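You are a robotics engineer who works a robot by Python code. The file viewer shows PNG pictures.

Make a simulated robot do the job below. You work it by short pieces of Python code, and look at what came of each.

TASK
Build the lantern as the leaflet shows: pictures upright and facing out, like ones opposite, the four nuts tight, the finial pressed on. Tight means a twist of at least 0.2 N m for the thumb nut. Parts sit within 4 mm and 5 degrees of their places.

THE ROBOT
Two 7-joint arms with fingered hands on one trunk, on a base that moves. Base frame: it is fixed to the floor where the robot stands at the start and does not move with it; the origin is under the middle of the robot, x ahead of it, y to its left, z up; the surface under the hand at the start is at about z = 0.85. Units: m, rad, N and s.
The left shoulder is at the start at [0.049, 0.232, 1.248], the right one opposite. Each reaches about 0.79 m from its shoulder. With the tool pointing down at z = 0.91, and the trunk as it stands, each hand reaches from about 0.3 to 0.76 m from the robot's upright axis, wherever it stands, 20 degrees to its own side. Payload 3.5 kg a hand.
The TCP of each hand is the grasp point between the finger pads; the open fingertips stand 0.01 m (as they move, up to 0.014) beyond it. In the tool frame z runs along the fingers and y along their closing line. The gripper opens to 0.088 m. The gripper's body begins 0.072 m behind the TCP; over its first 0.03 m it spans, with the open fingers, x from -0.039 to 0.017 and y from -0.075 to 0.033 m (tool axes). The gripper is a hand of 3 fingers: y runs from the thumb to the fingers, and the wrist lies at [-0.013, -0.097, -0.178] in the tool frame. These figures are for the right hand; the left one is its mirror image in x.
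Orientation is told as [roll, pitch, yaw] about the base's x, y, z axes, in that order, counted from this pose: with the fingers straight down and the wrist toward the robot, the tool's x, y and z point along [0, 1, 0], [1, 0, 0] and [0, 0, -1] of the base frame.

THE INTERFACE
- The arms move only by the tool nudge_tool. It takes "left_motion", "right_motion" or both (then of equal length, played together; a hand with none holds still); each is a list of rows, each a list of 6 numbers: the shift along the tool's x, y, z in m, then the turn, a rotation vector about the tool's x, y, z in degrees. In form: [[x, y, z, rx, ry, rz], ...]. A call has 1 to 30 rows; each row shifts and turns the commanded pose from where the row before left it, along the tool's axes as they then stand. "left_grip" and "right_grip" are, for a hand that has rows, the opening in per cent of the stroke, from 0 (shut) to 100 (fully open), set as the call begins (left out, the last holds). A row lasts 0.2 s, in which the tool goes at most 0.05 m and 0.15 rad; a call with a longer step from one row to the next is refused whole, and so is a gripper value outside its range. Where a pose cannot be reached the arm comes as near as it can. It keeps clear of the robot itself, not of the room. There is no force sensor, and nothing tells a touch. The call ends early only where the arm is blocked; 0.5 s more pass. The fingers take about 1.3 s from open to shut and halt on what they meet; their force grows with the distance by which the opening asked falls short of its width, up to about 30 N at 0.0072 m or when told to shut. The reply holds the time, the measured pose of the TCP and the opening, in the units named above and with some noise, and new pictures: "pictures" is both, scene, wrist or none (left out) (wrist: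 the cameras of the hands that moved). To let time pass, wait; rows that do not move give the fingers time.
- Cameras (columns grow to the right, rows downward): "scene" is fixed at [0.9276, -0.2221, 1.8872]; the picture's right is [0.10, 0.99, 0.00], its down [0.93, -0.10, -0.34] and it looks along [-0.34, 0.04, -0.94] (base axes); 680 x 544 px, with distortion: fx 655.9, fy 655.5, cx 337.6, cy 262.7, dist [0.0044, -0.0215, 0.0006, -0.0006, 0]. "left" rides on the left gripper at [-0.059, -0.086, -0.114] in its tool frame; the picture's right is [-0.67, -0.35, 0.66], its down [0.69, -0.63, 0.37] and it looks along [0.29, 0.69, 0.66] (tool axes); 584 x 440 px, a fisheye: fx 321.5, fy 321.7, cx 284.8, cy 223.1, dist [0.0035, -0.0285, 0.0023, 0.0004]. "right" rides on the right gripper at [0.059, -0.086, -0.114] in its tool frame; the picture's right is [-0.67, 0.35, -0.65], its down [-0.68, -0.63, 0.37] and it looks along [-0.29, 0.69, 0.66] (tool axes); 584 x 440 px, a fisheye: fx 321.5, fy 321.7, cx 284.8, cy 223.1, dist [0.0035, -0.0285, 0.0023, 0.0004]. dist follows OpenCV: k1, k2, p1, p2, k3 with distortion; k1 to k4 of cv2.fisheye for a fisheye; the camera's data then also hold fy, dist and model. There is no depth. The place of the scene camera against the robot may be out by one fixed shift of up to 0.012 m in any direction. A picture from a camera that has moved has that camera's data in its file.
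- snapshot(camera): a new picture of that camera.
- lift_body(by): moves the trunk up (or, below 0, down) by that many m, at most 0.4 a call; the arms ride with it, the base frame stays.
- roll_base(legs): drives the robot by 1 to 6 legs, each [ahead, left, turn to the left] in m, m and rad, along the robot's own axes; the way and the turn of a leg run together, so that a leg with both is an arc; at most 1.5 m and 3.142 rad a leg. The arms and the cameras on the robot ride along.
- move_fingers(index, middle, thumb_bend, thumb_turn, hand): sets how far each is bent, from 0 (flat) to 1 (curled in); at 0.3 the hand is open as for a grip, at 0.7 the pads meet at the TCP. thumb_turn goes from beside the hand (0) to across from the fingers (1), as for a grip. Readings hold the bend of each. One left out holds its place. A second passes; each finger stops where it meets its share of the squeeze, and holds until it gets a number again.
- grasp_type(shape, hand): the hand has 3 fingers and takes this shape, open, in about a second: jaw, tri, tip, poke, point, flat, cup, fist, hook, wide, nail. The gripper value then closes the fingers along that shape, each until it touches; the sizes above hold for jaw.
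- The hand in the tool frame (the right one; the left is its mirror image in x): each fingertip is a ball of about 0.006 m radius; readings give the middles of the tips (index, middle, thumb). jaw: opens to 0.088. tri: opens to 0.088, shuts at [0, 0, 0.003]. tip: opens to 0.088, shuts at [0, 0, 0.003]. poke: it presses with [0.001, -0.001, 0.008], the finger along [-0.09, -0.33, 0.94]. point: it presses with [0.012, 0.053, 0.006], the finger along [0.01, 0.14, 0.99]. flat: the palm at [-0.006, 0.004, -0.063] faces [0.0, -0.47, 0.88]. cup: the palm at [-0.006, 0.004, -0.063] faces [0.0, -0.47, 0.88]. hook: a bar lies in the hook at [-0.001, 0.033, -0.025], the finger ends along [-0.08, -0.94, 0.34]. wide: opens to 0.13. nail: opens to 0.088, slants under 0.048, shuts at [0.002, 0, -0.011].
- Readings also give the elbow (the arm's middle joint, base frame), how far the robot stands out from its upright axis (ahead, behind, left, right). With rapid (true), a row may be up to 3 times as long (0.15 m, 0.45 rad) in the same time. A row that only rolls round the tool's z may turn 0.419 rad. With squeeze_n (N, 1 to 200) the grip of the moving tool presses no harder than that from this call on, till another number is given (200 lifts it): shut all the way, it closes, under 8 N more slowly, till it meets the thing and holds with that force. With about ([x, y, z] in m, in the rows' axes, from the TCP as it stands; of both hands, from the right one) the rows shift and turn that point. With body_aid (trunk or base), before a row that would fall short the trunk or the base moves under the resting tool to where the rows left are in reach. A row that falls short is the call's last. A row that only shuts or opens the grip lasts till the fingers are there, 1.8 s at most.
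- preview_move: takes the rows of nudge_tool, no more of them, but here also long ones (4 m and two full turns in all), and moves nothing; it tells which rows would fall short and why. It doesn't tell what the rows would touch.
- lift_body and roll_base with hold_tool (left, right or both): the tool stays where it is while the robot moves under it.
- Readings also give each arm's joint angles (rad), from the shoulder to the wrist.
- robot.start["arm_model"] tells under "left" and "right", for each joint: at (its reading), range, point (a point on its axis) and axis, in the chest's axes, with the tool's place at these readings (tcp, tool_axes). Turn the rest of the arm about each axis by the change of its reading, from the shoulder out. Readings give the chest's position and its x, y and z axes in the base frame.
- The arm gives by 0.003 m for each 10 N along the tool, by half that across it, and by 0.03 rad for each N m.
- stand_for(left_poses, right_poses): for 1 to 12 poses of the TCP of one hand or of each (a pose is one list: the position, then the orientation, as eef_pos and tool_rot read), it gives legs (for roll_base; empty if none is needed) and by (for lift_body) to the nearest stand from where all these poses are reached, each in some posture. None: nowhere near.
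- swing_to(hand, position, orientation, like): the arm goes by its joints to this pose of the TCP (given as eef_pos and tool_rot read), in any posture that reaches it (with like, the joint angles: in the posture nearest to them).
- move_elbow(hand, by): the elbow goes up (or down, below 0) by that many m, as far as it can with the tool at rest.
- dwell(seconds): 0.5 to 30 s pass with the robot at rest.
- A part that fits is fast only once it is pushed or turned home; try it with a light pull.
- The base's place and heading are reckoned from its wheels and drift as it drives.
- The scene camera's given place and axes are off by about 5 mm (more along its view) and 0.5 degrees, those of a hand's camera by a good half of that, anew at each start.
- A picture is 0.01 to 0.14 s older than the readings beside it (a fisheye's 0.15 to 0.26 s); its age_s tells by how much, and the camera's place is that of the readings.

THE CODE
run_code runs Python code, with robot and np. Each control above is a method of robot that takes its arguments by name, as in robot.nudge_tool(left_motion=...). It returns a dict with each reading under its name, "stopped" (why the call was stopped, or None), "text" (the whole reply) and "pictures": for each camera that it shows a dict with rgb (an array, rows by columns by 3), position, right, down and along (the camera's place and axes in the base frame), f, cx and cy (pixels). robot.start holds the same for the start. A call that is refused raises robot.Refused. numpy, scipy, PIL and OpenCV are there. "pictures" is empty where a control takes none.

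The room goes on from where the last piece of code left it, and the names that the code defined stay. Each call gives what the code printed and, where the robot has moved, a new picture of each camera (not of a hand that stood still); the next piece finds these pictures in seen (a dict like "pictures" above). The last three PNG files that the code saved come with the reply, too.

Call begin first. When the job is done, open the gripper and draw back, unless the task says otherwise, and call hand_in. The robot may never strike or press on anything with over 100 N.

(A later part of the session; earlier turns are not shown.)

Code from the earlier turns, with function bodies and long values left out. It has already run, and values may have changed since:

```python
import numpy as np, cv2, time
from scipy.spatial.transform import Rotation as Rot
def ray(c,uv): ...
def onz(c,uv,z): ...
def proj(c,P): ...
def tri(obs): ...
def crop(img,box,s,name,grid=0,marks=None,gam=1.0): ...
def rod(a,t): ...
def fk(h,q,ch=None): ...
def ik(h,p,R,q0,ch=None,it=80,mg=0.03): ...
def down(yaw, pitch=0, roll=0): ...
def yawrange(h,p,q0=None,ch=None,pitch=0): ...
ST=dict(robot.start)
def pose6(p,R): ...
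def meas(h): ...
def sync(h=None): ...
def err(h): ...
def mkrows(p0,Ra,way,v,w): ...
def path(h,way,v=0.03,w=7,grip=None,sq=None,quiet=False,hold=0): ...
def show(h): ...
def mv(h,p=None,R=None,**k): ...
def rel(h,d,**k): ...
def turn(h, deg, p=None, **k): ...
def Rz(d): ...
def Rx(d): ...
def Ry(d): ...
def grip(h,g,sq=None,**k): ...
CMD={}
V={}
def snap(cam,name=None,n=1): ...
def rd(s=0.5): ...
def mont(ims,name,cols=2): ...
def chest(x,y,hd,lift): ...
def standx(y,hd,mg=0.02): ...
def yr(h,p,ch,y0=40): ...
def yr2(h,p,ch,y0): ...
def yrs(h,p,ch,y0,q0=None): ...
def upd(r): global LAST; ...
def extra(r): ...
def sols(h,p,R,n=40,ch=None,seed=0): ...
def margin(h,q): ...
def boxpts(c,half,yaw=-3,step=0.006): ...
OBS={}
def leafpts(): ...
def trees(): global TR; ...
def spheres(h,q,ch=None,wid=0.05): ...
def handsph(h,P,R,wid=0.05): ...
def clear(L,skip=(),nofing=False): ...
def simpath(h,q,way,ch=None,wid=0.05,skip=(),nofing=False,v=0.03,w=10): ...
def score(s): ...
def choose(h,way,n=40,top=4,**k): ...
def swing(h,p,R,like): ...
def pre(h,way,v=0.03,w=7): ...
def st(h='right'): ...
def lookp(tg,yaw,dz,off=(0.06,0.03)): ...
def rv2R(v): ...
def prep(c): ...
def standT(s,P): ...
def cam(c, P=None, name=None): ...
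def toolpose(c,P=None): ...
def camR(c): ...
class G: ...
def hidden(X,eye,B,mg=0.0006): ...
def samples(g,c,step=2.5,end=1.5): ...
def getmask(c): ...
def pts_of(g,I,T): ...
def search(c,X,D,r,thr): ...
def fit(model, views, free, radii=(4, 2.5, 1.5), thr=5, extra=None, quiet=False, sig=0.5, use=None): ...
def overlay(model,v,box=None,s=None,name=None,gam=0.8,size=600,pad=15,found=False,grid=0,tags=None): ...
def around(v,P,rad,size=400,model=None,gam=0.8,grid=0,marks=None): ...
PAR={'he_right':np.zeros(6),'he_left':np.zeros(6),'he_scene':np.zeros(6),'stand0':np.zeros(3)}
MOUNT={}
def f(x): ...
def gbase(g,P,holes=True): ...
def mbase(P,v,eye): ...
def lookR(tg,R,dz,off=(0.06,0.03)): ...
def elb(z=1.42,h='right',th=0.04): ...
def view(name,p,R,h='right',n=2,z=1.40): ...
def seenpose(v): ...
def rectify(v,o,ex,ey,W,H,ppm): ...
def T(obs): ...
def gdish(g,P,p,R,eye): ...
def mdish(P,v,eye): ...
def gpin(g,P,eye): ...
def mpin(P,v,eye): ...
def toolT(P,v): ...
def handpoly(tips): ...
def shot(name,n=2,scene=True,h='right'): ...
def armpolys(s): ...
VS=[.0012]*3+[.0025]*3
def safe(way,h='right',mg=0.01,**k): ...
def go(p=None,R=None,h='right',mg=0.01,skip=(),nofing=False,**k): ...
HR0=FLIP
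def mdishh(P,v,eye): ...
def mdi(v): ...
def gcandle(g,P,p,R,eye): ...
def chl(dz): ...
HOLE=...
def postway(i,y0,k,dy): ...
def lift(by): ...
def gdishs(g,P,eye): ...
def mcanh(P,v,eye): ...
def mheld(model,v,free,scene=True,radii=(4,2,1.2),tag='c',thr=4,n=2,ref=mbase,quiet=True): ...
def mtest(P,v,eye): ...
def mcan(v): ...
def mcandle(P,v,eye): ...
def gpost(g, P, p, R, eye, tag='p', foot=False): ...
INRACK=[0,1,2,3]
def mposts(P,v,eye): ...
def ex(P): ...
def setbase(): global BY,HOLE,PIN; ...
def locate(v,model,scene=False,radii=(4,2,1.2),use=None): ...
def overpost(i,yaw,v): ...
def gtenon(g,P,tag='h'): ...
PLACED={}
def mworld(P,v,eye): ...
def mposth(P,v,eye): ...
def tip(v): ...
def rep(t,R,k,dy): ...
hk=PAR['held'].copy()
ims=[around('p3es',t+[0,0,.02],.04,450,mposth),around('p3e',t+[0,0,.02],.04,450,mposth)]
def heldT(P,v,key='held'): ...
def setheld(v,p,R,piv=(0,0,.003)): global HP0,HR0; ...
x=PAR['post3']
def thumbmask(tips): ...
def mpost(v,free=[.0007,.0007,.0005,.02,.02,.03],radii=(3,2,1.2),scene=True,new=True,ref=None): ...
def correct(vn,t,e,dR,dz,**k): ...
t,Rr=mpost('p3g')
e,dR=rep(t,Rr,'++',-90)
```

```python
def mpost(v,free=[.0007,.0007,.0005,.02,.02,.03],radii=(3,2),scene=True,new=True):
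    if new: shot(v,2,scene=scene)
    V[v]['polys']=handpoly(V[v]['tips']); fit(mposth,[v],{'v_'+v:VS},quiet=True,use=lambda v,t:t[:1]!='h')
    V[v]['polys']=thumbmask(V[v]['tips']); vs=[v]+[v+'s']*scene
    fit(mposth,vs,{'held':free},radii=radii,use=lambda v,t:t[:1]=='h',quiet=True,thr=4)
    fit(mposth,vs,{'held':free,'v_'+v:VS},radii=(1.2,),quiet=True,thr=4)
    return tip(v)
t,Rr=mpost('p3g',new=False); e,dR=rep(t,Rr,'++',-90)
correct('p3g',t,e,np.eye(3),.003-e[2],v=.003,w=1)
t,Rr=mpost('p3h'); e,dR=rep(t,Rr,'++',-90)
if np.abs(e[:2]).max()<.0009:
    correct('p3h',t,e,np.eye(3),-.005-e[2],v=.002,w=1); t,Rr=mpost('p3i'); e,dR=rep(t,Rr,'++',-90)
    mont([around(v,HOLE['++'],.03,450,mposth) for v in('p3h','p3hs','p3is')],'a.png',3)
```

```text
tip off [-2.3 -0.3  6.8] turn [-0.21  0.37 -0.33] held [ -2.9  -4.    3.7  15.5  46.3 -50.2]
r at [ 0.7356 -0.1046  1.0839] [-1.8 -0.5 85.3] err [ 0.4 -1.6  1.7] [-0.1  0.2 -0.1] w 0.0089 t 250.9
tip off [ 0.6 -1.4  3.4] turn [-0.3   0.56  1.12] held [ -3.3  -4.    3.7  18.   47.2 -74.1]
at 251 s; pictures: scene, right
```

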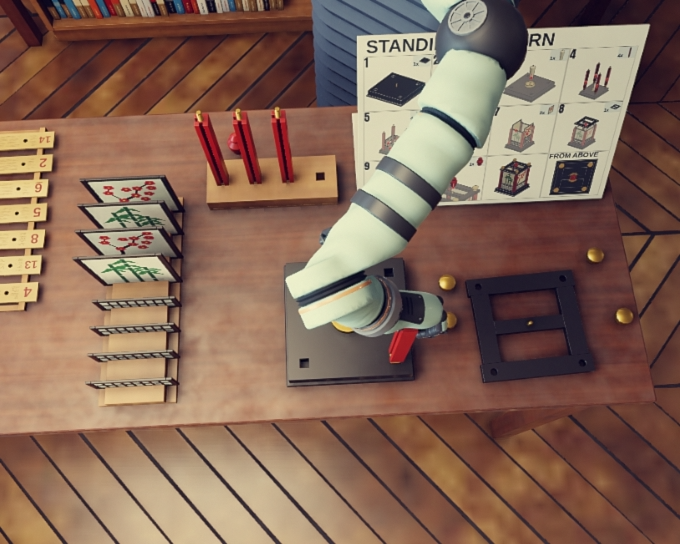

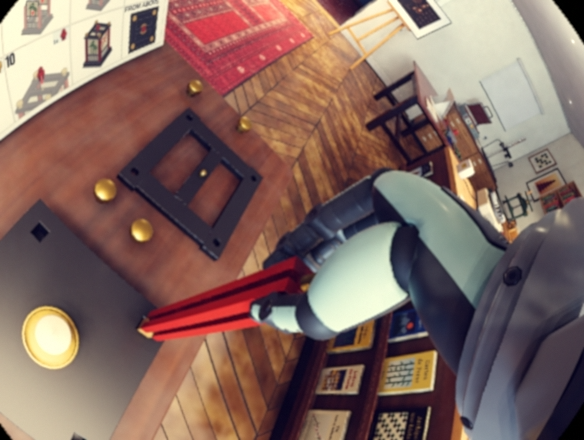

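```python
CNT=[0]
def nm(p='m'): CNT[0]+=1; return '%s%d'%(p,CNT[0])
def servo_post(vn,k,dy,tol=.0007,h=.002,n=5):
    t,Rr=tip(vn); e,dR=rep(t,Rr,k,dy)
    for i in range(n):
        if np.abs(e[:2]).max()<tol and e[2]<h+.0025: break
        big=np.linalg.norm(Rot.from_matrix(dR).as_rotvec())>np.radians(1.5)
        hh=max(h,.006 if big or np.abs(e[:2]).max()>.004 else 0)
        correct(vn,t,e*(1 if np.abs(e[:2]).max()>.003 else .8),dR if big else np.eye(3),hh-e[2],v=.004,w=1,quiet=True); vn=nm(); t,Rr=mpost(vn); e,dR=rep(t,Rr,k,dy)
    return vn,t,e
vn,t,e=servo_post('p3h','++',-90)
correct(vn,t,e*.5,np.eye(3),-.005-e[2],v=.0015,w=1); v2=nm(); t,Rr=mpost(v2); e,dR=rep(t,Rr,'++',-90)
mont([around(v,HOLE['++'],.03,450,mposth) for v in(vn,vn+'s',v2+'s')],'a.png',3)
```

```text
tip off [ 0.6 -1.4  3.4] turn [-0.3   0.56  1.12] held [ -3.3  -4.    3.7  18.   47.2 -74.1]
tip off [-0.3  0.2  0.9] turn [-0.27  0.55  0.17] held [ -3.2  -3.9   3.9  15.9  48.1 -60.5]
r at [ 0.7343 -0.1035  1.0748] [-1.8 -0.5 85.3] err [-0.6 -1.5 -0.1] [-0.1  0.2 -0.1] w 0.0089 t 253.7
tip off [ 0.1  0.8 -4.5] turn [-0.12  0.46  0.28] held [ -2.9  -4.2   3.4  14.   45.7 -57.7]
at 254 s; pictures: scene, right, a.png
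```

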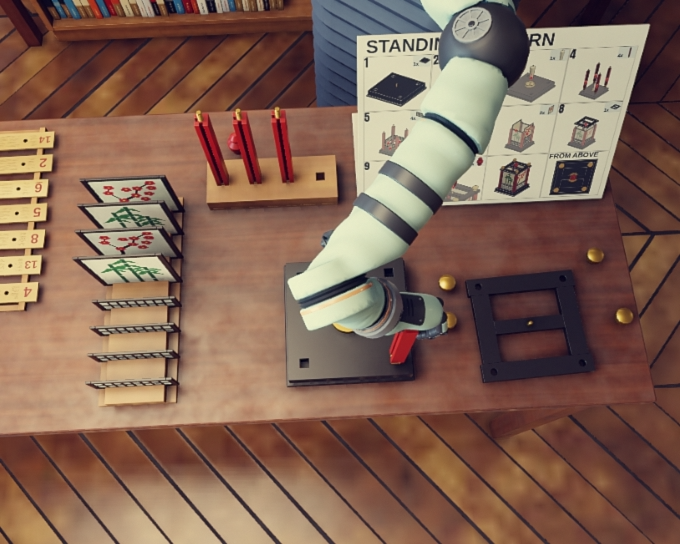

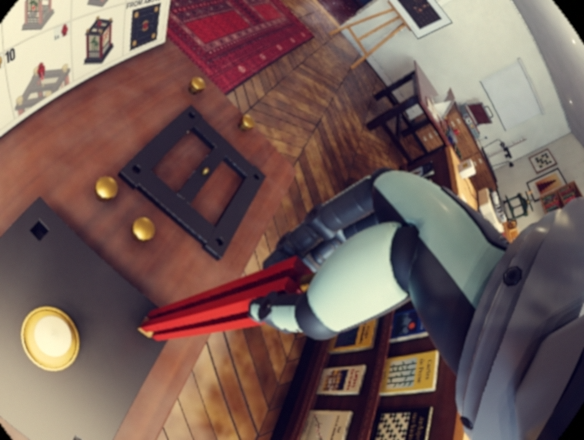

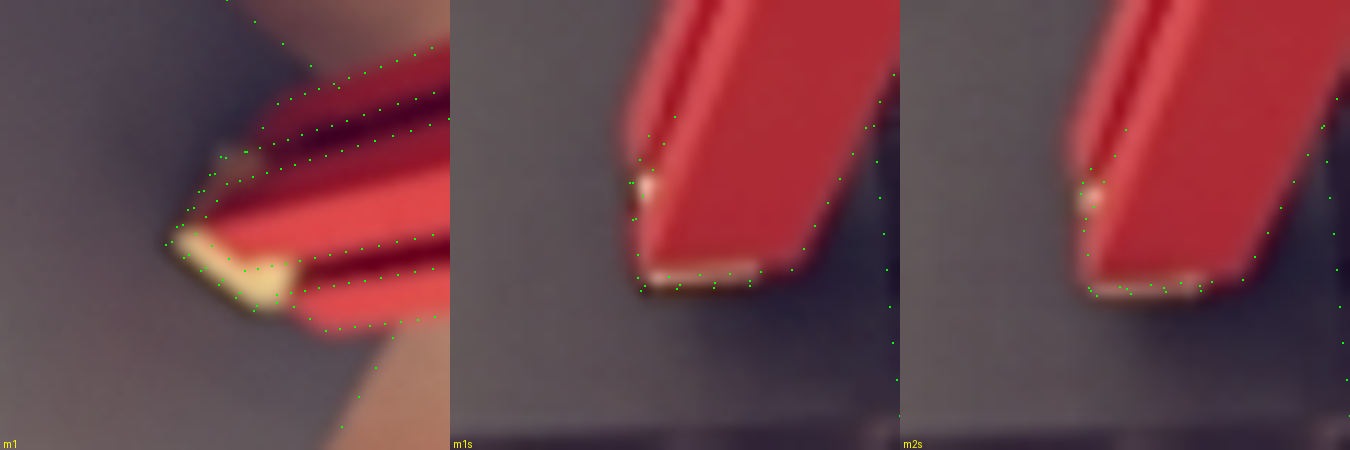

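```python
def press(total,step=.005,lim=3.5,v=.002,d=(0,0)):
    n=int(np.ceil(total/step-1e-6)); out=[]
    for i in range(n):
        rel('right',(d[0]/n,d[1]/n,-total/n),v=v,quiet=True); e=err('right')[0]; out.append(e.round(1))
        if e[2]>lim: print('resistance after %.1f mm'%(1000*total/n*(i+1)),*out); return False
    print('pressed',*out); return True
press(.0225+e[2]+.002,d=(-.0007,-.0003)); v2=nm(); t,Rr=mpost(v2); e,dR=rep(t,Rr,'++',-90)
mont([around(v,HOLE['++']+[0,0,.02],.04,450,mposth) for v in(v2,v2+'s')],'a.png',3)
```

```text
pressed [-0.  -1.9  0.7] [-1.2  0.   0.2] [-1.1 -0.8  0.8] [ 0.2 -0.5  1.4]
tip off [ -0.2   0.  -23.2] turn [-0.71  0.45  0.59] held [ -3.2  -4.    3.3  24.5  46.2 -65.6]
at 259 s; pictures: scene, right, a.png
```

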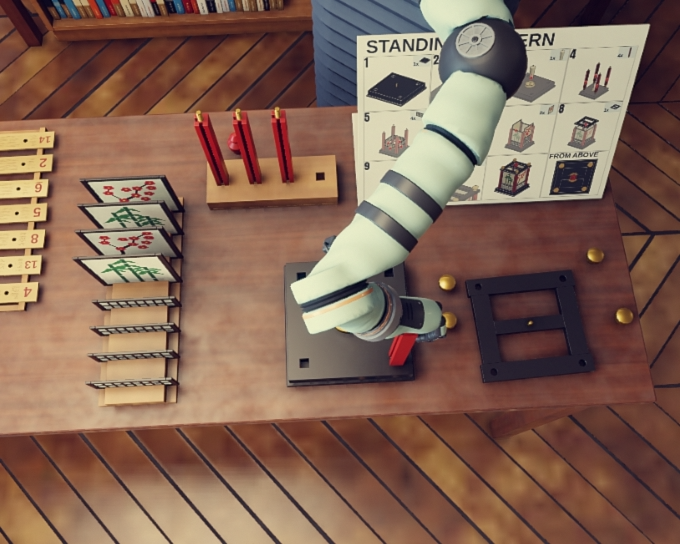

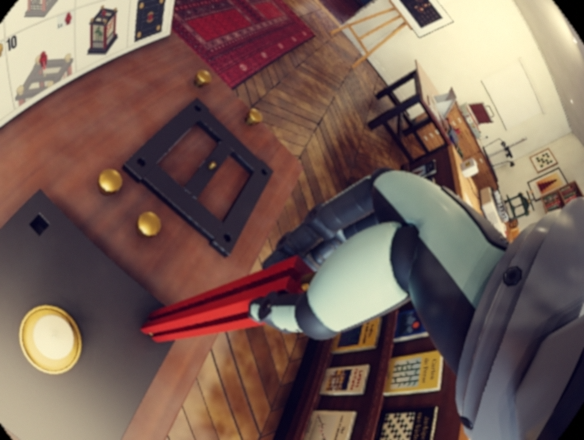

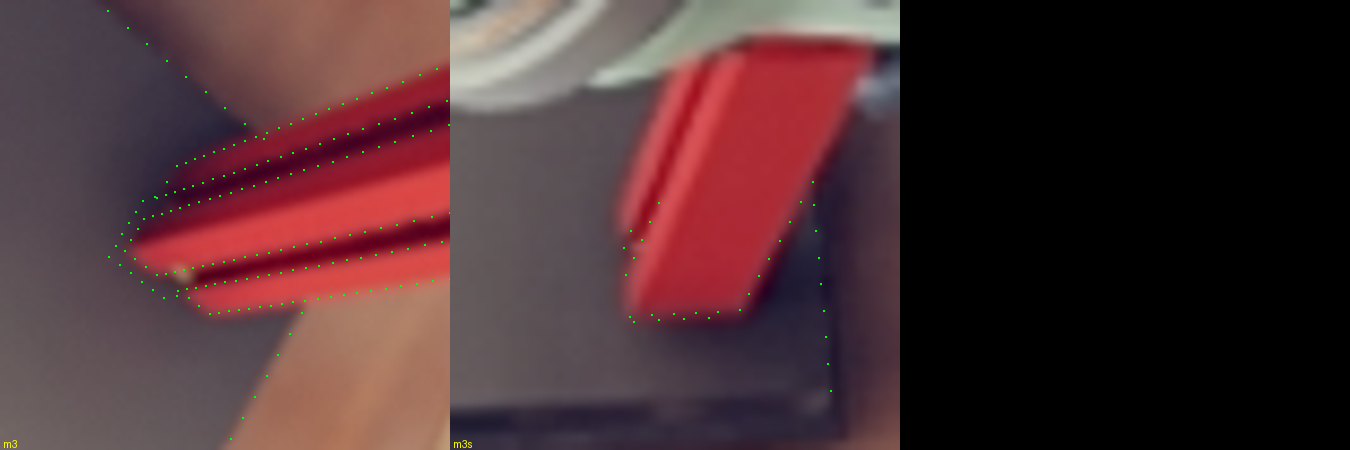

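```python
_gb=gbase
def gbase(g,P,holes=True):
    _gb(g,P,holes); g.occ((0,0,-.0175),(.095,.095,.0175)); return g
def settle_post(k,dy,vn):
    t,Rr=tip(vn); lean=Rr[:,2][:2]*.17
    rel('right',(-lean[0],-lean[1],-.003),v=.0015); print('give',err('right')[0].round(1))
    rel('right',(0,0,.003),v=.002,quiet=True); grip('right',55); rel('right',(0,0,.06),v=.01)
    PLACED[k]=BY+dy; PAR['P'+k]=np.r_[HOLE[k],0,0,0]
    OBS['P'+k]=np.r_[boxpts(HOLE[k]+[0,0,.095],(.01,.01,.095)),boxpts(HOLE[k]+[0,0,.199],(.004,.004,.009))]; trees()
def fitplaced(vs,ks=None,radii=(3,2,1.2),quiet=False):
    fr={'P'+k:[.0004,.0004,.001,.02,.02,.03] for k in (ks or PLACED)}; fr.update({'v_'+v:VS for v in vs if V[v]['cam']!='scene'})
    fit(mworld,vs,fr,radii=radii,quiet=True,use=lambda v,t:t[:1] in 'qhr')
    if not quiet:
        for k in PLACED: x=PAR['P'+k]; print(k,'foot',((x[:3]-HOLE[k])*1000).round(1),'top',((ptop(k)-HOLE[k]-[0,0,.19])*1000).round(1),'yaw',np.degrees(x[5]).round(1))
def ptop(k): x=PAR['P'+k]; return x[:3]+rv2R([x[3],x[4],0])[:,2]*.19
settle_post('++',-90,v2)
go((.66,-.17,1.14),down(70),grip=100); shot('q1'); fitplaced(['q1','q1s'])
mont([around(v,HOLE['++']+[0,0,.11],.12,550,mworld) for v in('q1','q1s')],'a.png')
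```

```text
r at [ 0.7337 -0.1034  1.0568] [-2.1 -0.4 85.3] err [0.8 1.  4.9] [-0.2 -0.  -0.2] w 0.0091 t 260.0
give [0.8 1.  4.9]
r at [ 0.7328 -0.1057  1.0556] [-1.7 -0.5 85.1] err [-0.1 -1.3  0.7] [-0.1  0.3 -0.3] w 0.0471 t 262.2
r at [ 0.7342 -0.1053  1.1154] [-1.8 -0.5 85.1] err [ 1.3 -0.9  0.5] [-0.1  0.2 -0.3] w 0.0471 t 263.8
r at [ 0.6602 -0.1701  1.1434] [-0.1  0.1 69.8] err [ 0.2 -0.1  3.4] [-0.1 -0.1 -0.2] w 0.0824 t 265.1
   q [ 1.78  0.99  2.01  1.51  0.86  2.22 -0.04] elbow [ 0.5  -0.02  1.39] clear (0.074, 'fing', 'P++')
++ foot [0.1 0.1 0.8] top [-0.6  0.5  0.8] yaw 0.4
at 266 s; pictures: scene, right, a.png
```

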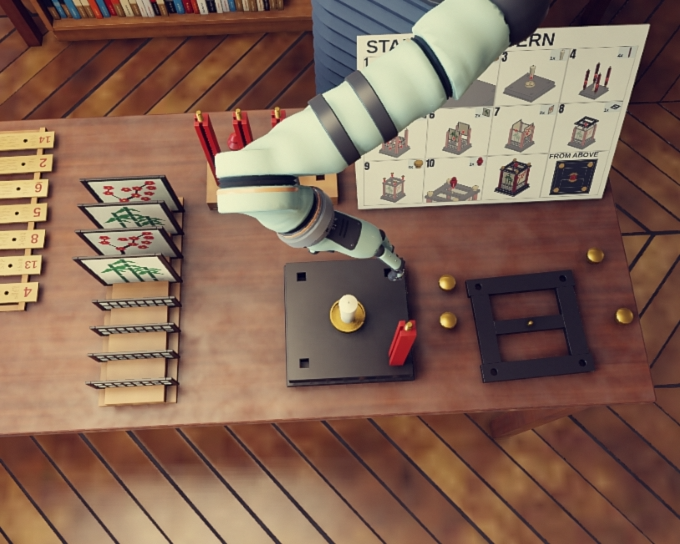

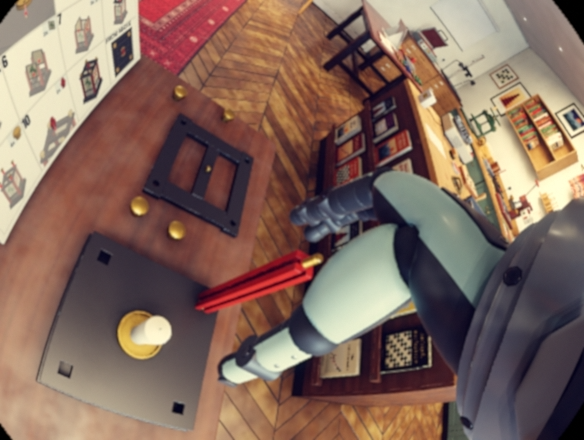

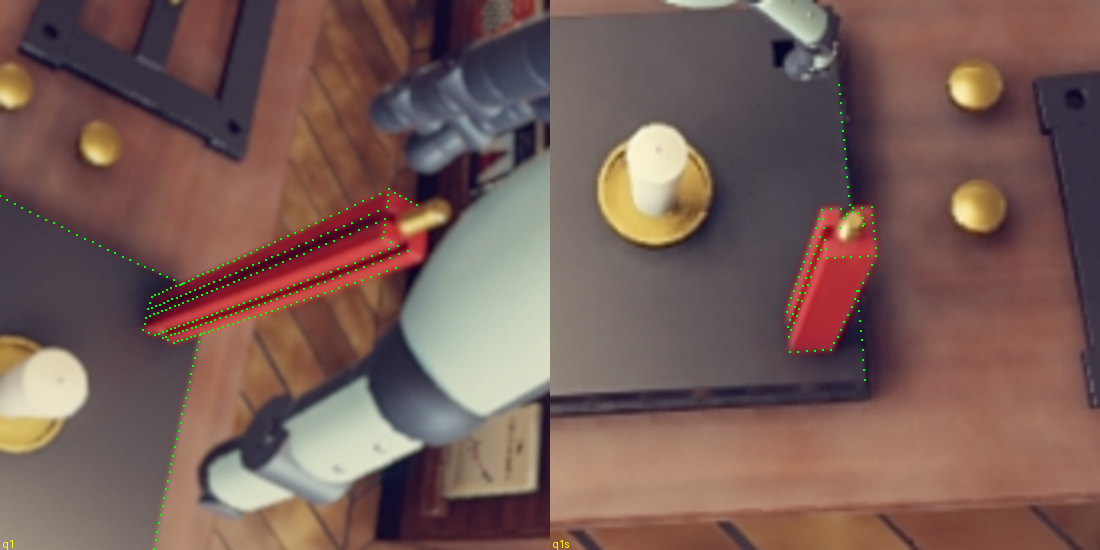

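```python
def takepost(i,yaw):
    tg,p=overpost(i,yaw,'p%d'%i)
    if np.abs(p-tg)[:2].max()>.0012:
        rel('right',np.r_[(tg-p)[:2],0],v=.002); p,_=locate('p%db'%i,mposts); print('off',((p-tg)*1000).round(1))
    x=PAR['post%d'%i]; setheld('p%db'%i,x[:3],rv2R(x[3:]))
    grip('right',0,sq=12); rd(.7); print(ST['right_fingertips']); INRACK.remove(i); del OBS['post%d'%(i+1)]; trees()
    rel('right',(0,0,.035),v=.004,quiet=True); rel('right',(0,0,.09),v=.015)
    v=nm(); t,Rr=mpost(v,[.001,.001,.0005,.03,.03,.05],(5,3,2),scene=False); print('tip',t,PAR['held']*1000); return v
def hover(k,dy,h):
    # tool pose that holds the post upright, turned by dy, with its tip h above the socket
    Ro=rv2R(PAR['held'][3:])@HR0; R=Rz(BY+dy)@Ro.T; return HOLE[k]+[0,0,h+PAR['td'][1]]-R@(PAR['held'][:3]+Ro@HP0),R
def putpost(k,dy):
    vn=nm(); t,Rr=mpost(vn,[.001,.001,.0005,.03,.03,.05],(5,3,2)); e,dR=rep(t,Rr,k,dy)
    correct(vn,t,e,dR,.007-e[2],v=.005,w=1); vn=nm(); mpost(vn); vn,t,e=servo_post(vn,k,dy)
    assert np.abs(e[:2]).max()<.0011
    correct(vn,t,e*.5,np.eye(3),-.005-e[2],v=.0015,w=1); v2=nm(); t,Rr=mpost(v2); e,dR=rep(t,Rr,k,dy); return v2,e
go((.58,-.22,1.17),down(120),grip=55); go((.5,-.25,1.17),down(177.5)); v=takepost(2,177.5)
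go((.52,-.26,1.19)); go((.6,-.28,1.19),down(90)); elb(1.45); go(*hover('+-',-180,.085)); elb(1.42); go(*hover('+-',-180,.02),v=.015)
v2,e=putpost('+-',-180)
mont([around(v,HOLE['+-']+[0,0,.02],.04,450,mposth) for v in(v2,v2+'s')],'a.png',3)
```

```text
r at [ 0.5794 -0.2187  1.1707] [ -0.3   0.1 119.7] err [-0.6  1.3  0.7] [ 0.1 -0.3 -0.3] w 0.0487 t 267.6
   q [ 2.22  1.21  2.02  1.4   0.05  2.15 -0.66] elbow [ 0.47 -0.1   1.46] clear (0.168, 'fing', 'post3')
r at [ 0.4984 -0.2481  1.1699] [ -0.1  -0.2 177.2] err [-1.6  1.9 -0.1] [ 0.1  0.2 -0.3] w 0.0487 t 269.9
   q [ 2.4   1.04  2.02  1.73 -0.31  1.65 -1.17] elbow [ 0.44 -0.06  1.51] clear (0.09, 'fing', 'post3')
r at [ 0.4066 -0.2534  1.1563] [  0.   -0.2 177.1] err [-0.1 -0.6  1.3] [ 0.   0.2 -0.4] w 0.0487 t 271.7
   q [ 2.47  0.98  1.88  2.09 -0.2   1.32 -1.17] elbow [ 0.42 -0.05  1.53] clear (0.063, 'thumb', 'post3')
r at [ 0.4064 -0.2533  1.1016] [  0.    0.  177.2] err [-0.3 -0.5  1.6] [ 0.  -0.  -0.3] w 0.0487 t 272.7
   q [ 2.38  1.09  2.02  2.09 -0.11  1.15 -1.07] elbow [ 0.45 -0.08  1.5 ] clear (0.02, 'thumb', 'post3')
p2a seen-cmd [ 0.  -0.7  3.1] [-0.04 -0.11 -0.16] fit 647 0.25
r at [ 0.4063 -0.2515  1.0524] [  0.    0.  177.3] err [-0.4  0.6  0.5] [ 0.  -0.  -0.2] w 0.0487 t 275.2
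   q [ 2.28  1.2   2.17  2.07 -0.05  1.   -0.98] elbow [ 0.47 -0.09  1.47] clear (0.011, 'thumb', 'post3')
p2b seen-cmd [-0.6  0.6  2. ] [-0.1  -0.17 -0.16] fit 701 0.27
off [-0.6  1.3 -1.1]
r at [ 0.4075 -0.2523  1.0533] [  0.    0.  177.3] err [0.2 1.1 1.4] [ 0.  -0.  -0.2] w 0.0487 t 276.3
p2b seen-cmd [0.1 0.2 2.7] [ 0.25 -0.2  -0.38] fit 518 0.33
off [ 0.6 -0.4 -0.4]
r at [ 0.4071 -0.2525  1.0531] [  0.1  -0.1 177.3] err [-0.2  0.9  1.2] [-0.1  0.1 -0.2] w 0.0097 t 279.1
[[0.0048, 0.0088, 0.0031], [-0.0098, 0.0104, 0.0036], [0.0006, -0.0129, 0.003]]
r at [ 0.4067 -0.2516  1.1792] [  0.    0.  177.3] err [-0.6  1.8  2.3] [ 0.  -0.  -0.2] w 0.0101 t 283.8
tip [ 0.4108 -0.25    0.9856] [-1.3739 -3.0024  2.9022  8.3671 -6.4493  0.341 ]
r at [ 0.5202 -0.2589  1.1901] [  0.   -0.1 177.3] err [0.2 1.1 0.1] [ 0.   0.1 -0.2] w 0.0 t 285.7
   q [ 2.4   1.07  2.    1.6  -0.39  1.78 -1.22] elbow [ 0.44 -0.07  1.51] clear (0.127, 'fing', 'post2')
r at [ 0.6014 -0.2805  1.1913] [ 0.1  0.1 89.7] err [ 1.4 -0.5  1.3] [-0.1  0.1 -0.3] w 0.0 t 288.8
   q [ 2.06  1.34  1.86  1.25  0.26  2.4  -0.5 ] elbow [ 0.48 -0.13  1.43] clear (9, '', '')
r at [ 0.7329 -0.2472  1.1685] [-0.1 -0.1 -2.6] err [0.4 0.1 3.4] [-0.2  0.2 -0.2] w 0.0 t 292.2
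   q [1.11 0.8  1.61 1.56 1.74 2.09 1.46] elbow [ 0.51 -0.02  1.23] clear (0.08, 'upper', 'leaf')
  elbow [ 0.49 -0.02  1.41] None {} err [-0.1  0.3  3.8]
r at [ 0.732  -0.2489  1.1016] [-0.1 -0.1 -2.4] err [-0.5 -1.6  1.5] [-0.2  0.2 -0.1] w 0.0 t 295.1
   q [1.74 0.98 2.15 1.55 1.64 1.16 1.35] elbow [ 0.5  -0.02  1.38] clear (0.122, 'fing', 'P++')
tip off [-6.1  0.2 21.5] turn [-0.2   0.79 -6.47] held [ -0.3  -4.6   3.   19.1  -4.7 112.3]
r at [ 0.7356 -0.2483  1.0856] [ 0.3 -1.   3.8] err [-0.2 -0.8 -0. ] [-0.   0.  -0.3] w 0.0 t 297.2
tip off [1.8 1.1 6.4] turn [ 0.29 -0.17  0.14] held [ -0.3  -4.4   3.4  19.4  -1.4 106.9]
tip off [-0.3  0.6  0.4] turn [ 0.55  0.   -0.67] held [ -0.4  -4.    3.8  22.7   4.  118.5]
r at [ 0.7338 -0.2483  1.0755] [-0.1 -1.   3.7] err [-0.8  0.4 -0.4] [-0.4  0.1 -0.4] w 0.0 t 299.9
tip off [ 0.9 -0.3 -4.1] turn [ 0.18 -0.31 -0.88] held [ -0.4  -4.2   3.6  18.8  -4.5 125. ]
at 300 s; pictures: scene, right, a.png
```

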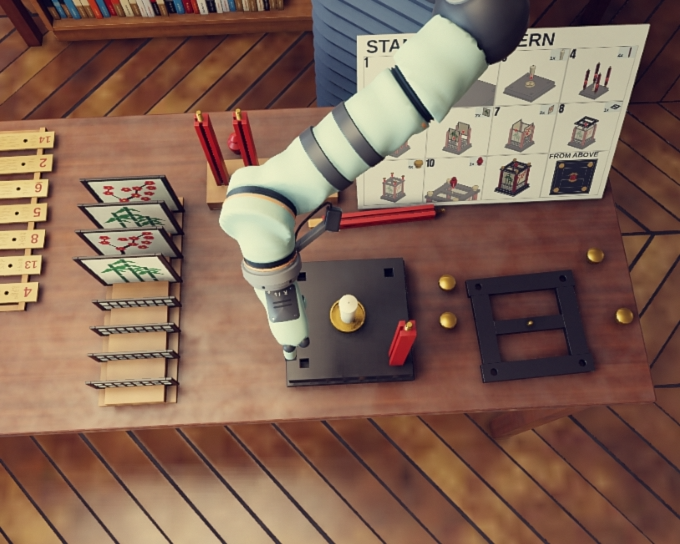

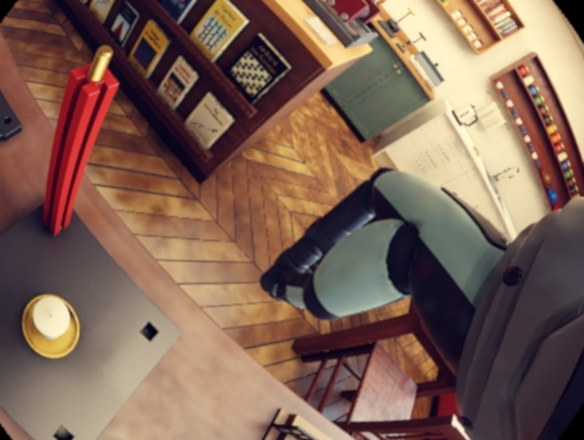

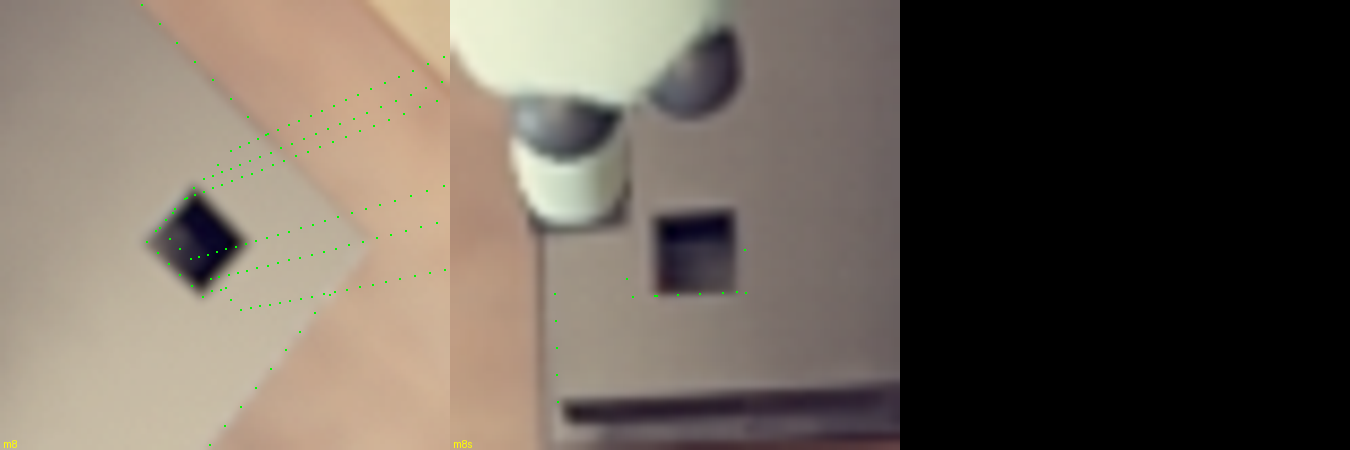

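```python
HOLD=[None]
_path=path
def path(h,way,**k):
    r=_path(h,way,**k)
    if h=='right' and HOLD[0] is not None and k.get('grip') is None and ST['right_grip_width']<HOLD[0]: raise RuntimeError('grip lost? width %s'%ST['right_grip_width'])
    return r
print([k for k in V if k[0]=='m'])
go((.72,-.25,1.14),down(0),grip=100); go((.62,-.2,1.16),down(90)); view('x1',(.56,-.07,1.08),down(170)); snap('scene','x1s',2)
mont([crop(V[v],(130,200,360,370),3,None,gam=.7) for v in('p3e','m4')],'a.png')
```

```text
['m1', 'm1s', 'm2', 'm2s', 'm3', 'm3s', 'm4', 'm5', 'm5s', 'm6', 'm6s', 'm7', 'm7s', 'm8', 'm8s']
r at [ 0.7198 -0.2514  1.1412] [-0.4  0.4 -0.3] err [-0.2 -1.4  1.2] [-0.4  0.4 -0.3] w 0.0817 t 301.5
   q [1.85 0.98 2.02 1.59 1.51 1.25 1.32] elbow [ 0.5  -0.02  1.41] clear (0.136, 'fing', 'P++')
r at [ 0.6194 -0.2002  1.1598] [ 0.2 -0.2 89.8] err [-0.6 -0.2 -0.2] [ 0.2  0.2 -0.2] w 0.0819 t 305.0
   q [2.4  1.28 2.06 1.44 0.38 1.77 0.04] elbow [ 0.45 -0.13  1.48] clear (0.131, 'fing', 'P++')
r at [ 0.5605 -0.0698  1.0814] [  0.2  -0.1 169.6] err [0.5 0.2 1.4] [-0.2  0.2 -0.4] w 0.0819 t 308.4
   q [ 2.09  0.88  2.56  1.61  0.02  1.65 -0.74] elbow [0.47 0.02 1.45] clear (0.12, 'wrist', 'P++')
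at 312 s; pictures: scene, right, a.png
```

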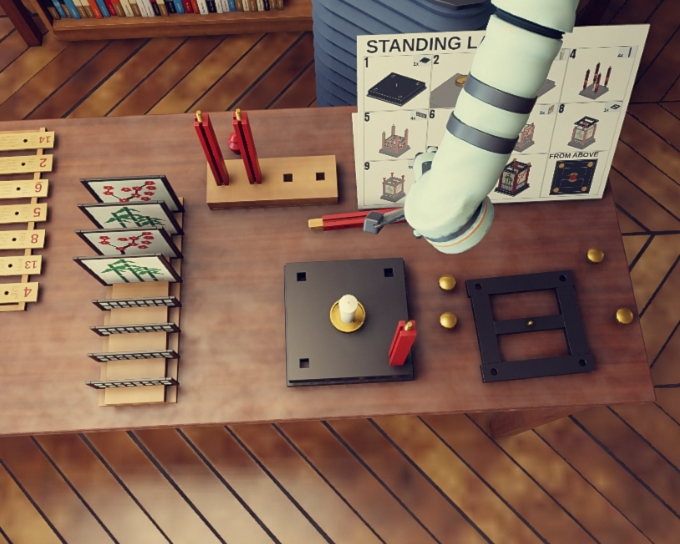

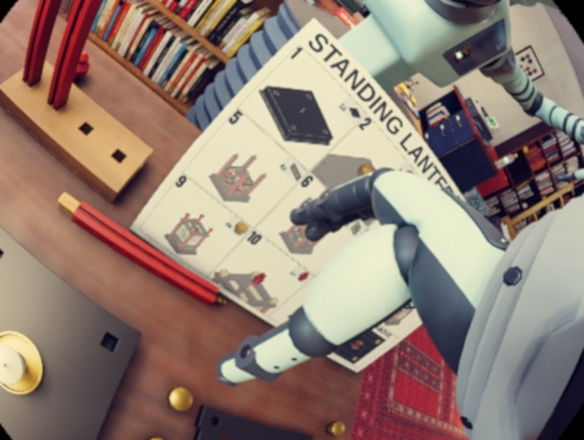

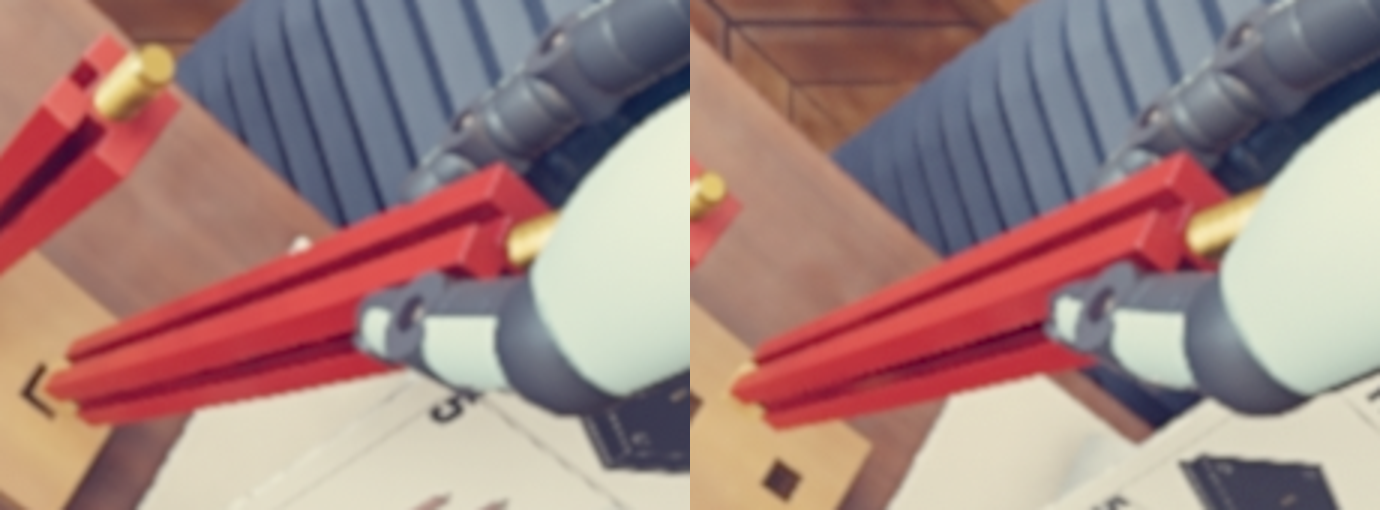

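```python
view('x2',(.545,-.10,.97),down(180)); 
go((.56,-.13,1.03),down(150)); go((.60,-.25,1.12),down(100)); snap('scene','x2s',3)
mont([crop(V['x2s'],(295,185,455,245),6,None,gam=.7,grid=20),crop(V['x2'],(20,100,340,400),3,None,gam=.7,grid=20)],'a.png',1)
```

```text
r at [ 0.5453 -0.0996  0.9691] [  0.1  -0.1 179.8] err [ 0.3  0.4 -0.9] [-0.1  0.1 -0.2] w 0.0819 t 315.6
   q [ 1.64  0.68  2.57  1.57  0.4   1.57 -1.12] elbow [0.48 0.07 1.33] clear (0.055, 'fore', 'P++')
r at [ 0.5594 -0.1313  1.0312] [  0.1  -0.2 149.7] err [-0.6 -1.3  1.2] [ 0.   0.2 -0.3] w 0.0819 t 319.8
   q [ 1.62  0.78  2.34  1.57  0.4   2.03 -1.12] elbow [0.5  0.03 1.34] clear (0.088, 'thumb', 'candle')
r at [ 0.5994 -0.2496  1.1202] [ 0.   0.1 99.7] err [-0.6  0.4  0.2] [-0.1 -0.  -0.3] w 0.0819 t 322.3
   q [ 1.64  1.21  2.11  1.34  0.38  2.45 -0.77] elbow [ 0.51 -0.09  1.37] clear (0.159, 'fing', 'P++')
at 325 s; pictures: scene, right, a.png
```

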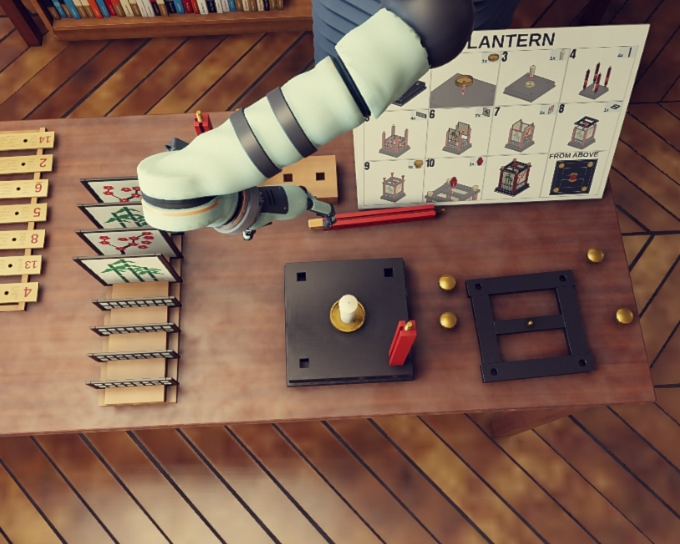

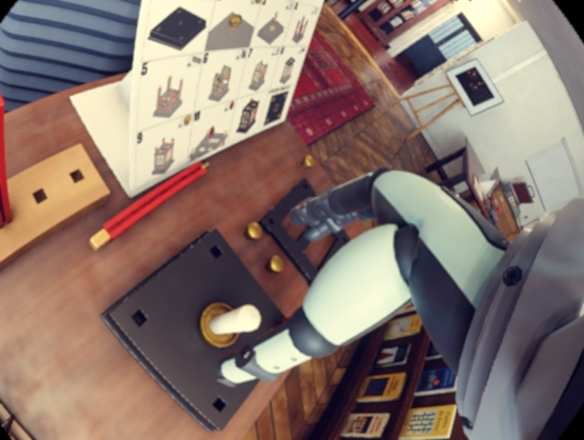

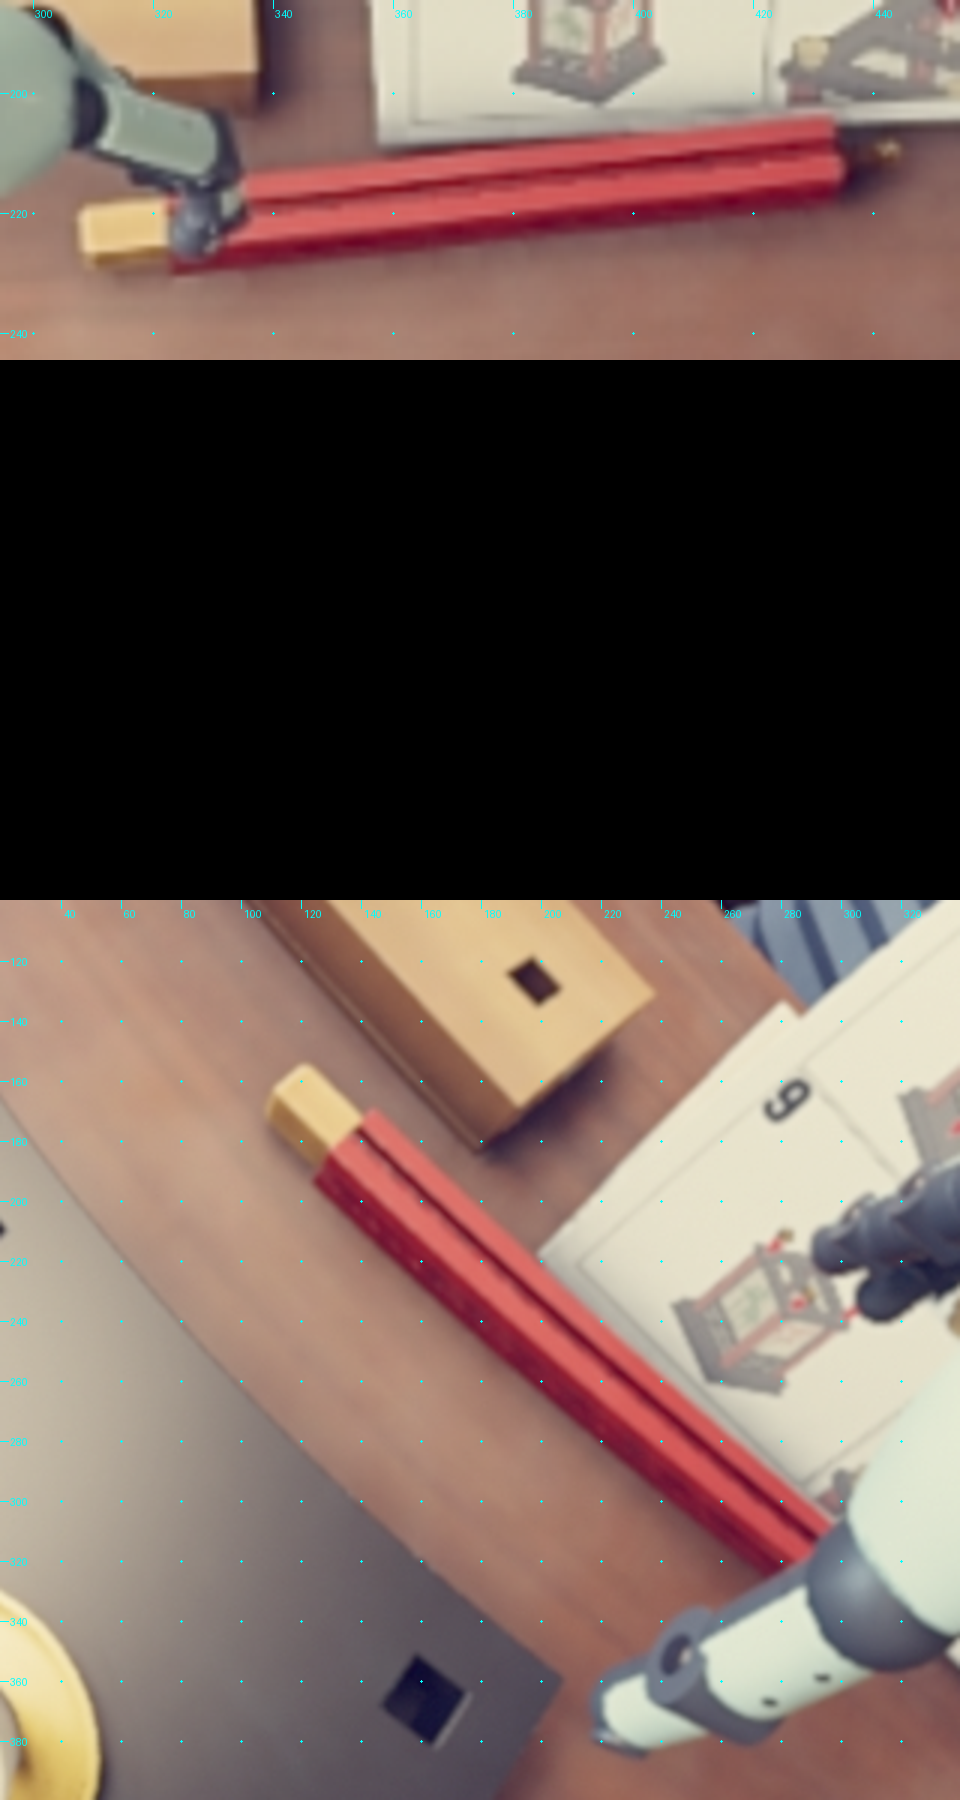

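```python
A=onz(cam('x2s'),(322.5,222.5),.871); B=onz(cam('x2s'),(433.5,209),.871); print(A,B,np.linalg.norm(A-B))
def lyR(a): return rv2R([0,0,a])@np.array([[1,0,0],[0,0,-1],[0,1,0.]]).T
PAR['ly']=np.r_[A[:2],.861,np.arctan2(-(B-A)[0],(B-A)[1])]
def mly(P,v,eye):
    g=mworld(P,v,eye); x=P['ly']; gpost(g,P,x[:3],lyR(x[3]),eye,tag='l'); return gtenon(g,P,'l')
for v in('x1','x2'): V[v]['hand']='right_open'; fit(mworld,[v],{'v_'+v:VS},quiet=True)
V['x2s']['polys']=[[(250,180),(338,180),(338,230),(322,230),(322,215),(250,215)]]
fit(mly,['x1','x2','x2s'],{'ly':[.003,.003,.002,.03],'td':[.0005,.002],'v_x1':VS,'v_x2':VS},radii=(3,2,1.2))
c=cam('s0'); 
print('leaflet foot',onz(cam('x2s'),[(357.5,209),(460,204.5)],.853),onz(cam('x2'),(199,217),.853),'rack',onz(cam('x2'),[(180,184)],.851),onz(cam('x2'),[(192,169),(238,131)],.8825))
print('shift of things since the start:',cv2.phaseCorrelate(V['s0']['rgb'][100:200,380:600,0].astype(np.float32),V['x2s']['rgb'][100:200,380:600,0].astype(np.float32)))
mont([crop(V['x2'],(100,150,200,250),6,None,gam=.45),overlay(mly,'x2',(100,150,300,350),size=600)],'a.png')
```

```text
[ 0.4931 -0.1998  0.871 ] [ 0.486  -0.0109  0.871 ] 0.18905466447794297
ly [ 489.8 -199.6  858.9   31.1] +- [0.3 0.1 0.5 1.2]
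td [ 7.8 24.2] +- [0.1 0.2]
v_x1 [ 0.5  0.2  0.1 -0.3 -1.6 -0.2] 
v_x2 [-0.8 -0.8 -0.5  0.3  0.2 -0.3] 
{'x1': (536, 0.33), 'x2': (400, 0.35), 'x2s': (470, 0.25)}
leaflet foot [[ 0.4659 -0.1374  0.853 ]
 [ 0.474   0.0395  0.853 ]] [ 0.4632 -0.1375  0.853 ] rack [[ 0.4498 -0.1708  0.851 ]] [[ 0.4543 -0.1715  0.8825]
 [ 0.3739 -0.1681  0.8825]]
shift of things since the start: ((0.557745965671856, -0.07803962907797768), 0.9546970191107856)
at 325 s; pictures: a.png
```

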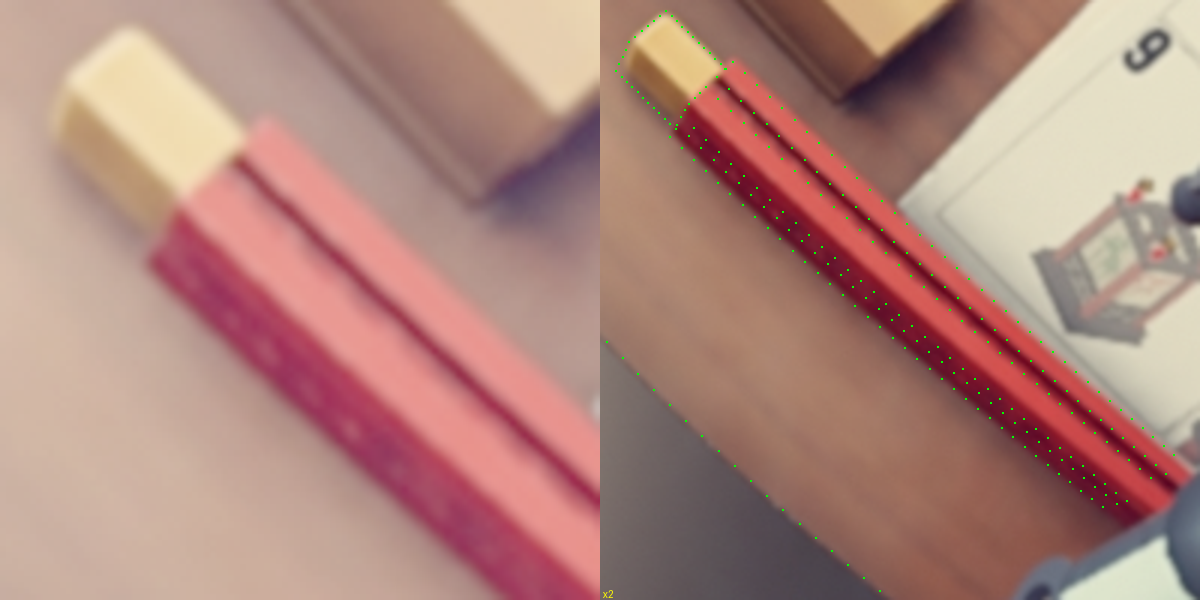

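```python
PAR['td']=np.array([.0068,.0235]); PAR['ly'][2]=.8605
OBS['rack']=boxpts(np.array([.409,-.279,.866]),(.04,.11,.016),-2.3); OBS['base']=boxpts(PAR['base'][:3]-[0,0,.0175],(.098,.098,.0175),BY); trees()
x=PAR['ly']; Rl=lyR(x[3]); pgl=x[:3]+Rl@np.array([0,0,.047]); R=down(180+np.degrees(x[3])); pgl=pgl-R@np.array([-.002,-.002,0]); pgl[2]=.864; print(pgl)
way=[(pgl+[.02,0,.12],R),(pgl+[0,0,.05],R),(pgl,R),(pgl+[.035,0,0],R),(pgl+[.04,-.19,0],R),(pgl+[.04,-.19,.15],R)]
for dz in(0,-.05,-.08): print(dz); choose('right',way,50,3,ch=chl(dz),wid=.032,skip=('rack',))
print(clear(handsph('right',pgl,R,.032)),[ (k,clear([l for l in handsph('right',pgl,R,.032)],skip=[j for j in TR if j!=k])) for k in('rack','leaf','base','candle')])
```

```text
[ 0.4864 -0.1547  0.864 ]
0
0.04 [ 1.69  1.91 -2.54  1.74 -1.3   1.47  0.05] [ 0.45 -0.25  1.38] {'mm': 0.03, 'm6': 1.69, 'n6': 1.0, 'cl': (-0.001, 'fing', 'leaf'), 'ez': 1.26, 'qend': array([ 1.24,  2.06, -2.34,  1.35, -1.32,  1.69, -0.62])}
-0.14 [ 1.68  1.91 -2.53  1.75  2.69 -1.47 -2.24] [ 0.45 -0.25  1.38] {'mm': 0.03, 'm6': 2.12, 'n6': 1.03, 'cl': (-0.001, 'fing', 'leaf'), 'ez': 1.26, 'qend': array([-1.12,  1.49,  0.51,  1.32,  2.68, -2.12, -2.29])}
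-0.14 [ 1.69  0.77  2.53  1.75  0.4   1.4  -1.22] [0.49 0.04 1.35] {'mm': 0.03, 'm6': 1.88, 'n6': 1.4, 'cl': (-0.001, 'fing', 'leaf'), 'ez': 1.16, 'qend': array([ 1.16,  0.99,  2.28,  1.36,  0.43,  1.88, -1.83])}
-0.05
0.08 [ 1.61  2.07 -2.25  1.82 -1.5   1.74  0.05] [ 0.42 -0.28  1.33] {'mm': 0.05, 'm6': 1.95, 'n6': 1.12, 'cl': (-0.001, 'fing', 'leaf'), 'ez': 1.27, 'qend': array([ 1.3 ,  2.21, -2.17,  1.4 , -1.6 ,  1.95, -0.65])}
0.04 [ 1.82  2.1  -2.42  1.81 -1.57  1.8   0.05] [ 0.41 -0.29  1.32] {'mm': 0.03, 'm6': 1.95, 'n6': 1.11, 'cl': (-0.001, 'fing', 'leaf'), 'ez': 1.27, 'qend': array([ 1.31,  2.21, -2.18,  1.4 , -1.6 ,  1.95, -0.65])}
-0.04 [ 1.52  0.49  2.17  1.82 -1.46 -1.91  2.66] [0.46 0.1  1.24] {'mm': 0.12, 'm6': 2.03, 'n6': 1.73, 'cl': (-0.001, 'fing', 'leaf'), 'ez': 1.14, 'qend': array([ 1.2 ,  0.98,  2.12,  1.4 , -1.43, -2.03,  2.5 ])}
-0.08
-0.08 [ 1.84  2.17 -2.31  1.84 -1.68  1.97  0.01] [ 0.4  -0.3   1.28] {'mm': 0.03, 'm6': 2.08, 'n6': 1.23, 'cl': (-0.001, 'fing', 'leaf'), 'ez': 1.26, 'qend': array([ 1.26,  2.26, -2.05,  1.42, -1.7 ,  2.08, -0.71])}
-0.08 [ 1.62  2.13 -2.15  1.85 -1.59  1.9   0.02] [ 0.4  -0.29  1.3 ] {'mm': 0.03, 'm6': 2.08, 'n6': 1.24, 'cl': (-0.001, 'fing', 'leaf'), 'ez': 1.26, 'qend': array([ 1.26,  2.26, -2.05,  1.42, -1.7 ,  2.08, -0.71])}
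-0.11 [ 2.07  2.24 -2.46  1.82 -1.82  2.1  -0.01] [ 0.39 -0.31  1.26] {'mm': 0.03, 'm6': 2.1, 'n6': 1.23, 'cl': (-0.001, 'fing', 'leaf'), 'ez': 1.26, 'qend': array([ 1.26,  2.26, -2.05,  1.42, -1.7 ,  2.08, -0.71])}
(-0.001, 'fing', 'leaf') [('rack', (0.001, 'fing', 'rack')), ('leaf', (-0.001, 'fing', 'leaf')), ('base', (0.036, 'thumb', 'base')), ('candle', (0.056, 'cam', 'candle'))]
at 325 s; pictures: none, as the robot has not moved
```

```python
pgl=np.array([.4893,-.1555,.864]); go((.55,-.2,1.1),down(150),grip=36); go(pgl+[.02,0,.16],R); lift(-.03); elb(1.42)
go(pgl+[0,0,.05],R,mg=.003); pre('right',[(pgl,R),(pgl+[.035,0,0],R),(pgl+[.04,-.19,0],R)])
p,_=locate('x3',mly); d=p-CMD['right'][0]
go(pgl-d+[0,0,.015],mg=-.004,v=.008); p,_=locate('x4',mly); print((p-pgl)*1000)
crop(V['x4'],(170,170,370,370),3.5,'a.png',gam=.6)
```

```text
r at [ 0.5495 -0.1994  1.0992] [  0.2  -0.2 149.5] err [-0.5  0.6 -0.8] [-0.   0.3 -0.5] w 0.0311 t 328.7
   q [ 1.8   0.98  2.2   1.56  0.15  2.03 -1.18] elbow [ 0.5  -0.02  1.4 ] clear (0.143, 'fing', 'post2')
r at [ 0.509  -0.1544  1.0241] [   0.1   -0.1 -178.5] err [-0.3  1.1  0.1] [-0.1  0.1 -0.3] w 0.0311 t 330.3
   q [ 1.71  0.68  2.37  1.8   0.39  1.58 -1.39] elbow [0.48 0.07 1.36] clear (0.084, 'fing', 'leaf')
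lift None {} [-0.0007, 0.0402, 1.2612]
  elbow [0.49 0.   1.4 ] None {'right hand out of reach, approached as far as the arm can': 'row 1'} err [-0.3  0.   0.4]
r at [ 0.491  -0.1545  0.9152] [   0.1   -0.1 -178.5] err [1.7 1.  1.2] [-0.1  0.1 -0.3] w 0.0309 t 334.2
   q [ 1.56  0.7   2.57  1.76  0.57  1.39 -1.32] elbow [0.49 0.06 1.28] clear (0.016, 'fing', 'leaf')
every row is in reach
x3 seen-cmd [1.9 1.5 1.5] [ 0.1   0.03 -0.41] fit 304 0.36
r at [ 0.4877 -0.1555  0.8768] [   0.1   -0.2 -178.5] err [ 0.3  1.5 -0.7] [-0.1  0.2 -0.3] w 0.0309 t 336.0
   q [ 1.41  0.61  2.56  1.7   0.7   1.47 -1.4 ] elbow [0.49 0.07 1.23] clear (0.0, 'fing', 'rack')
x4 seen-cmd [0.3 2.1 0.9] [-0.01  0.3  -0.01] fit 281 0.3
[-1.5727  0.6191 14.421 ]
at 337 s; pictures: scene, right, left, a.png
```

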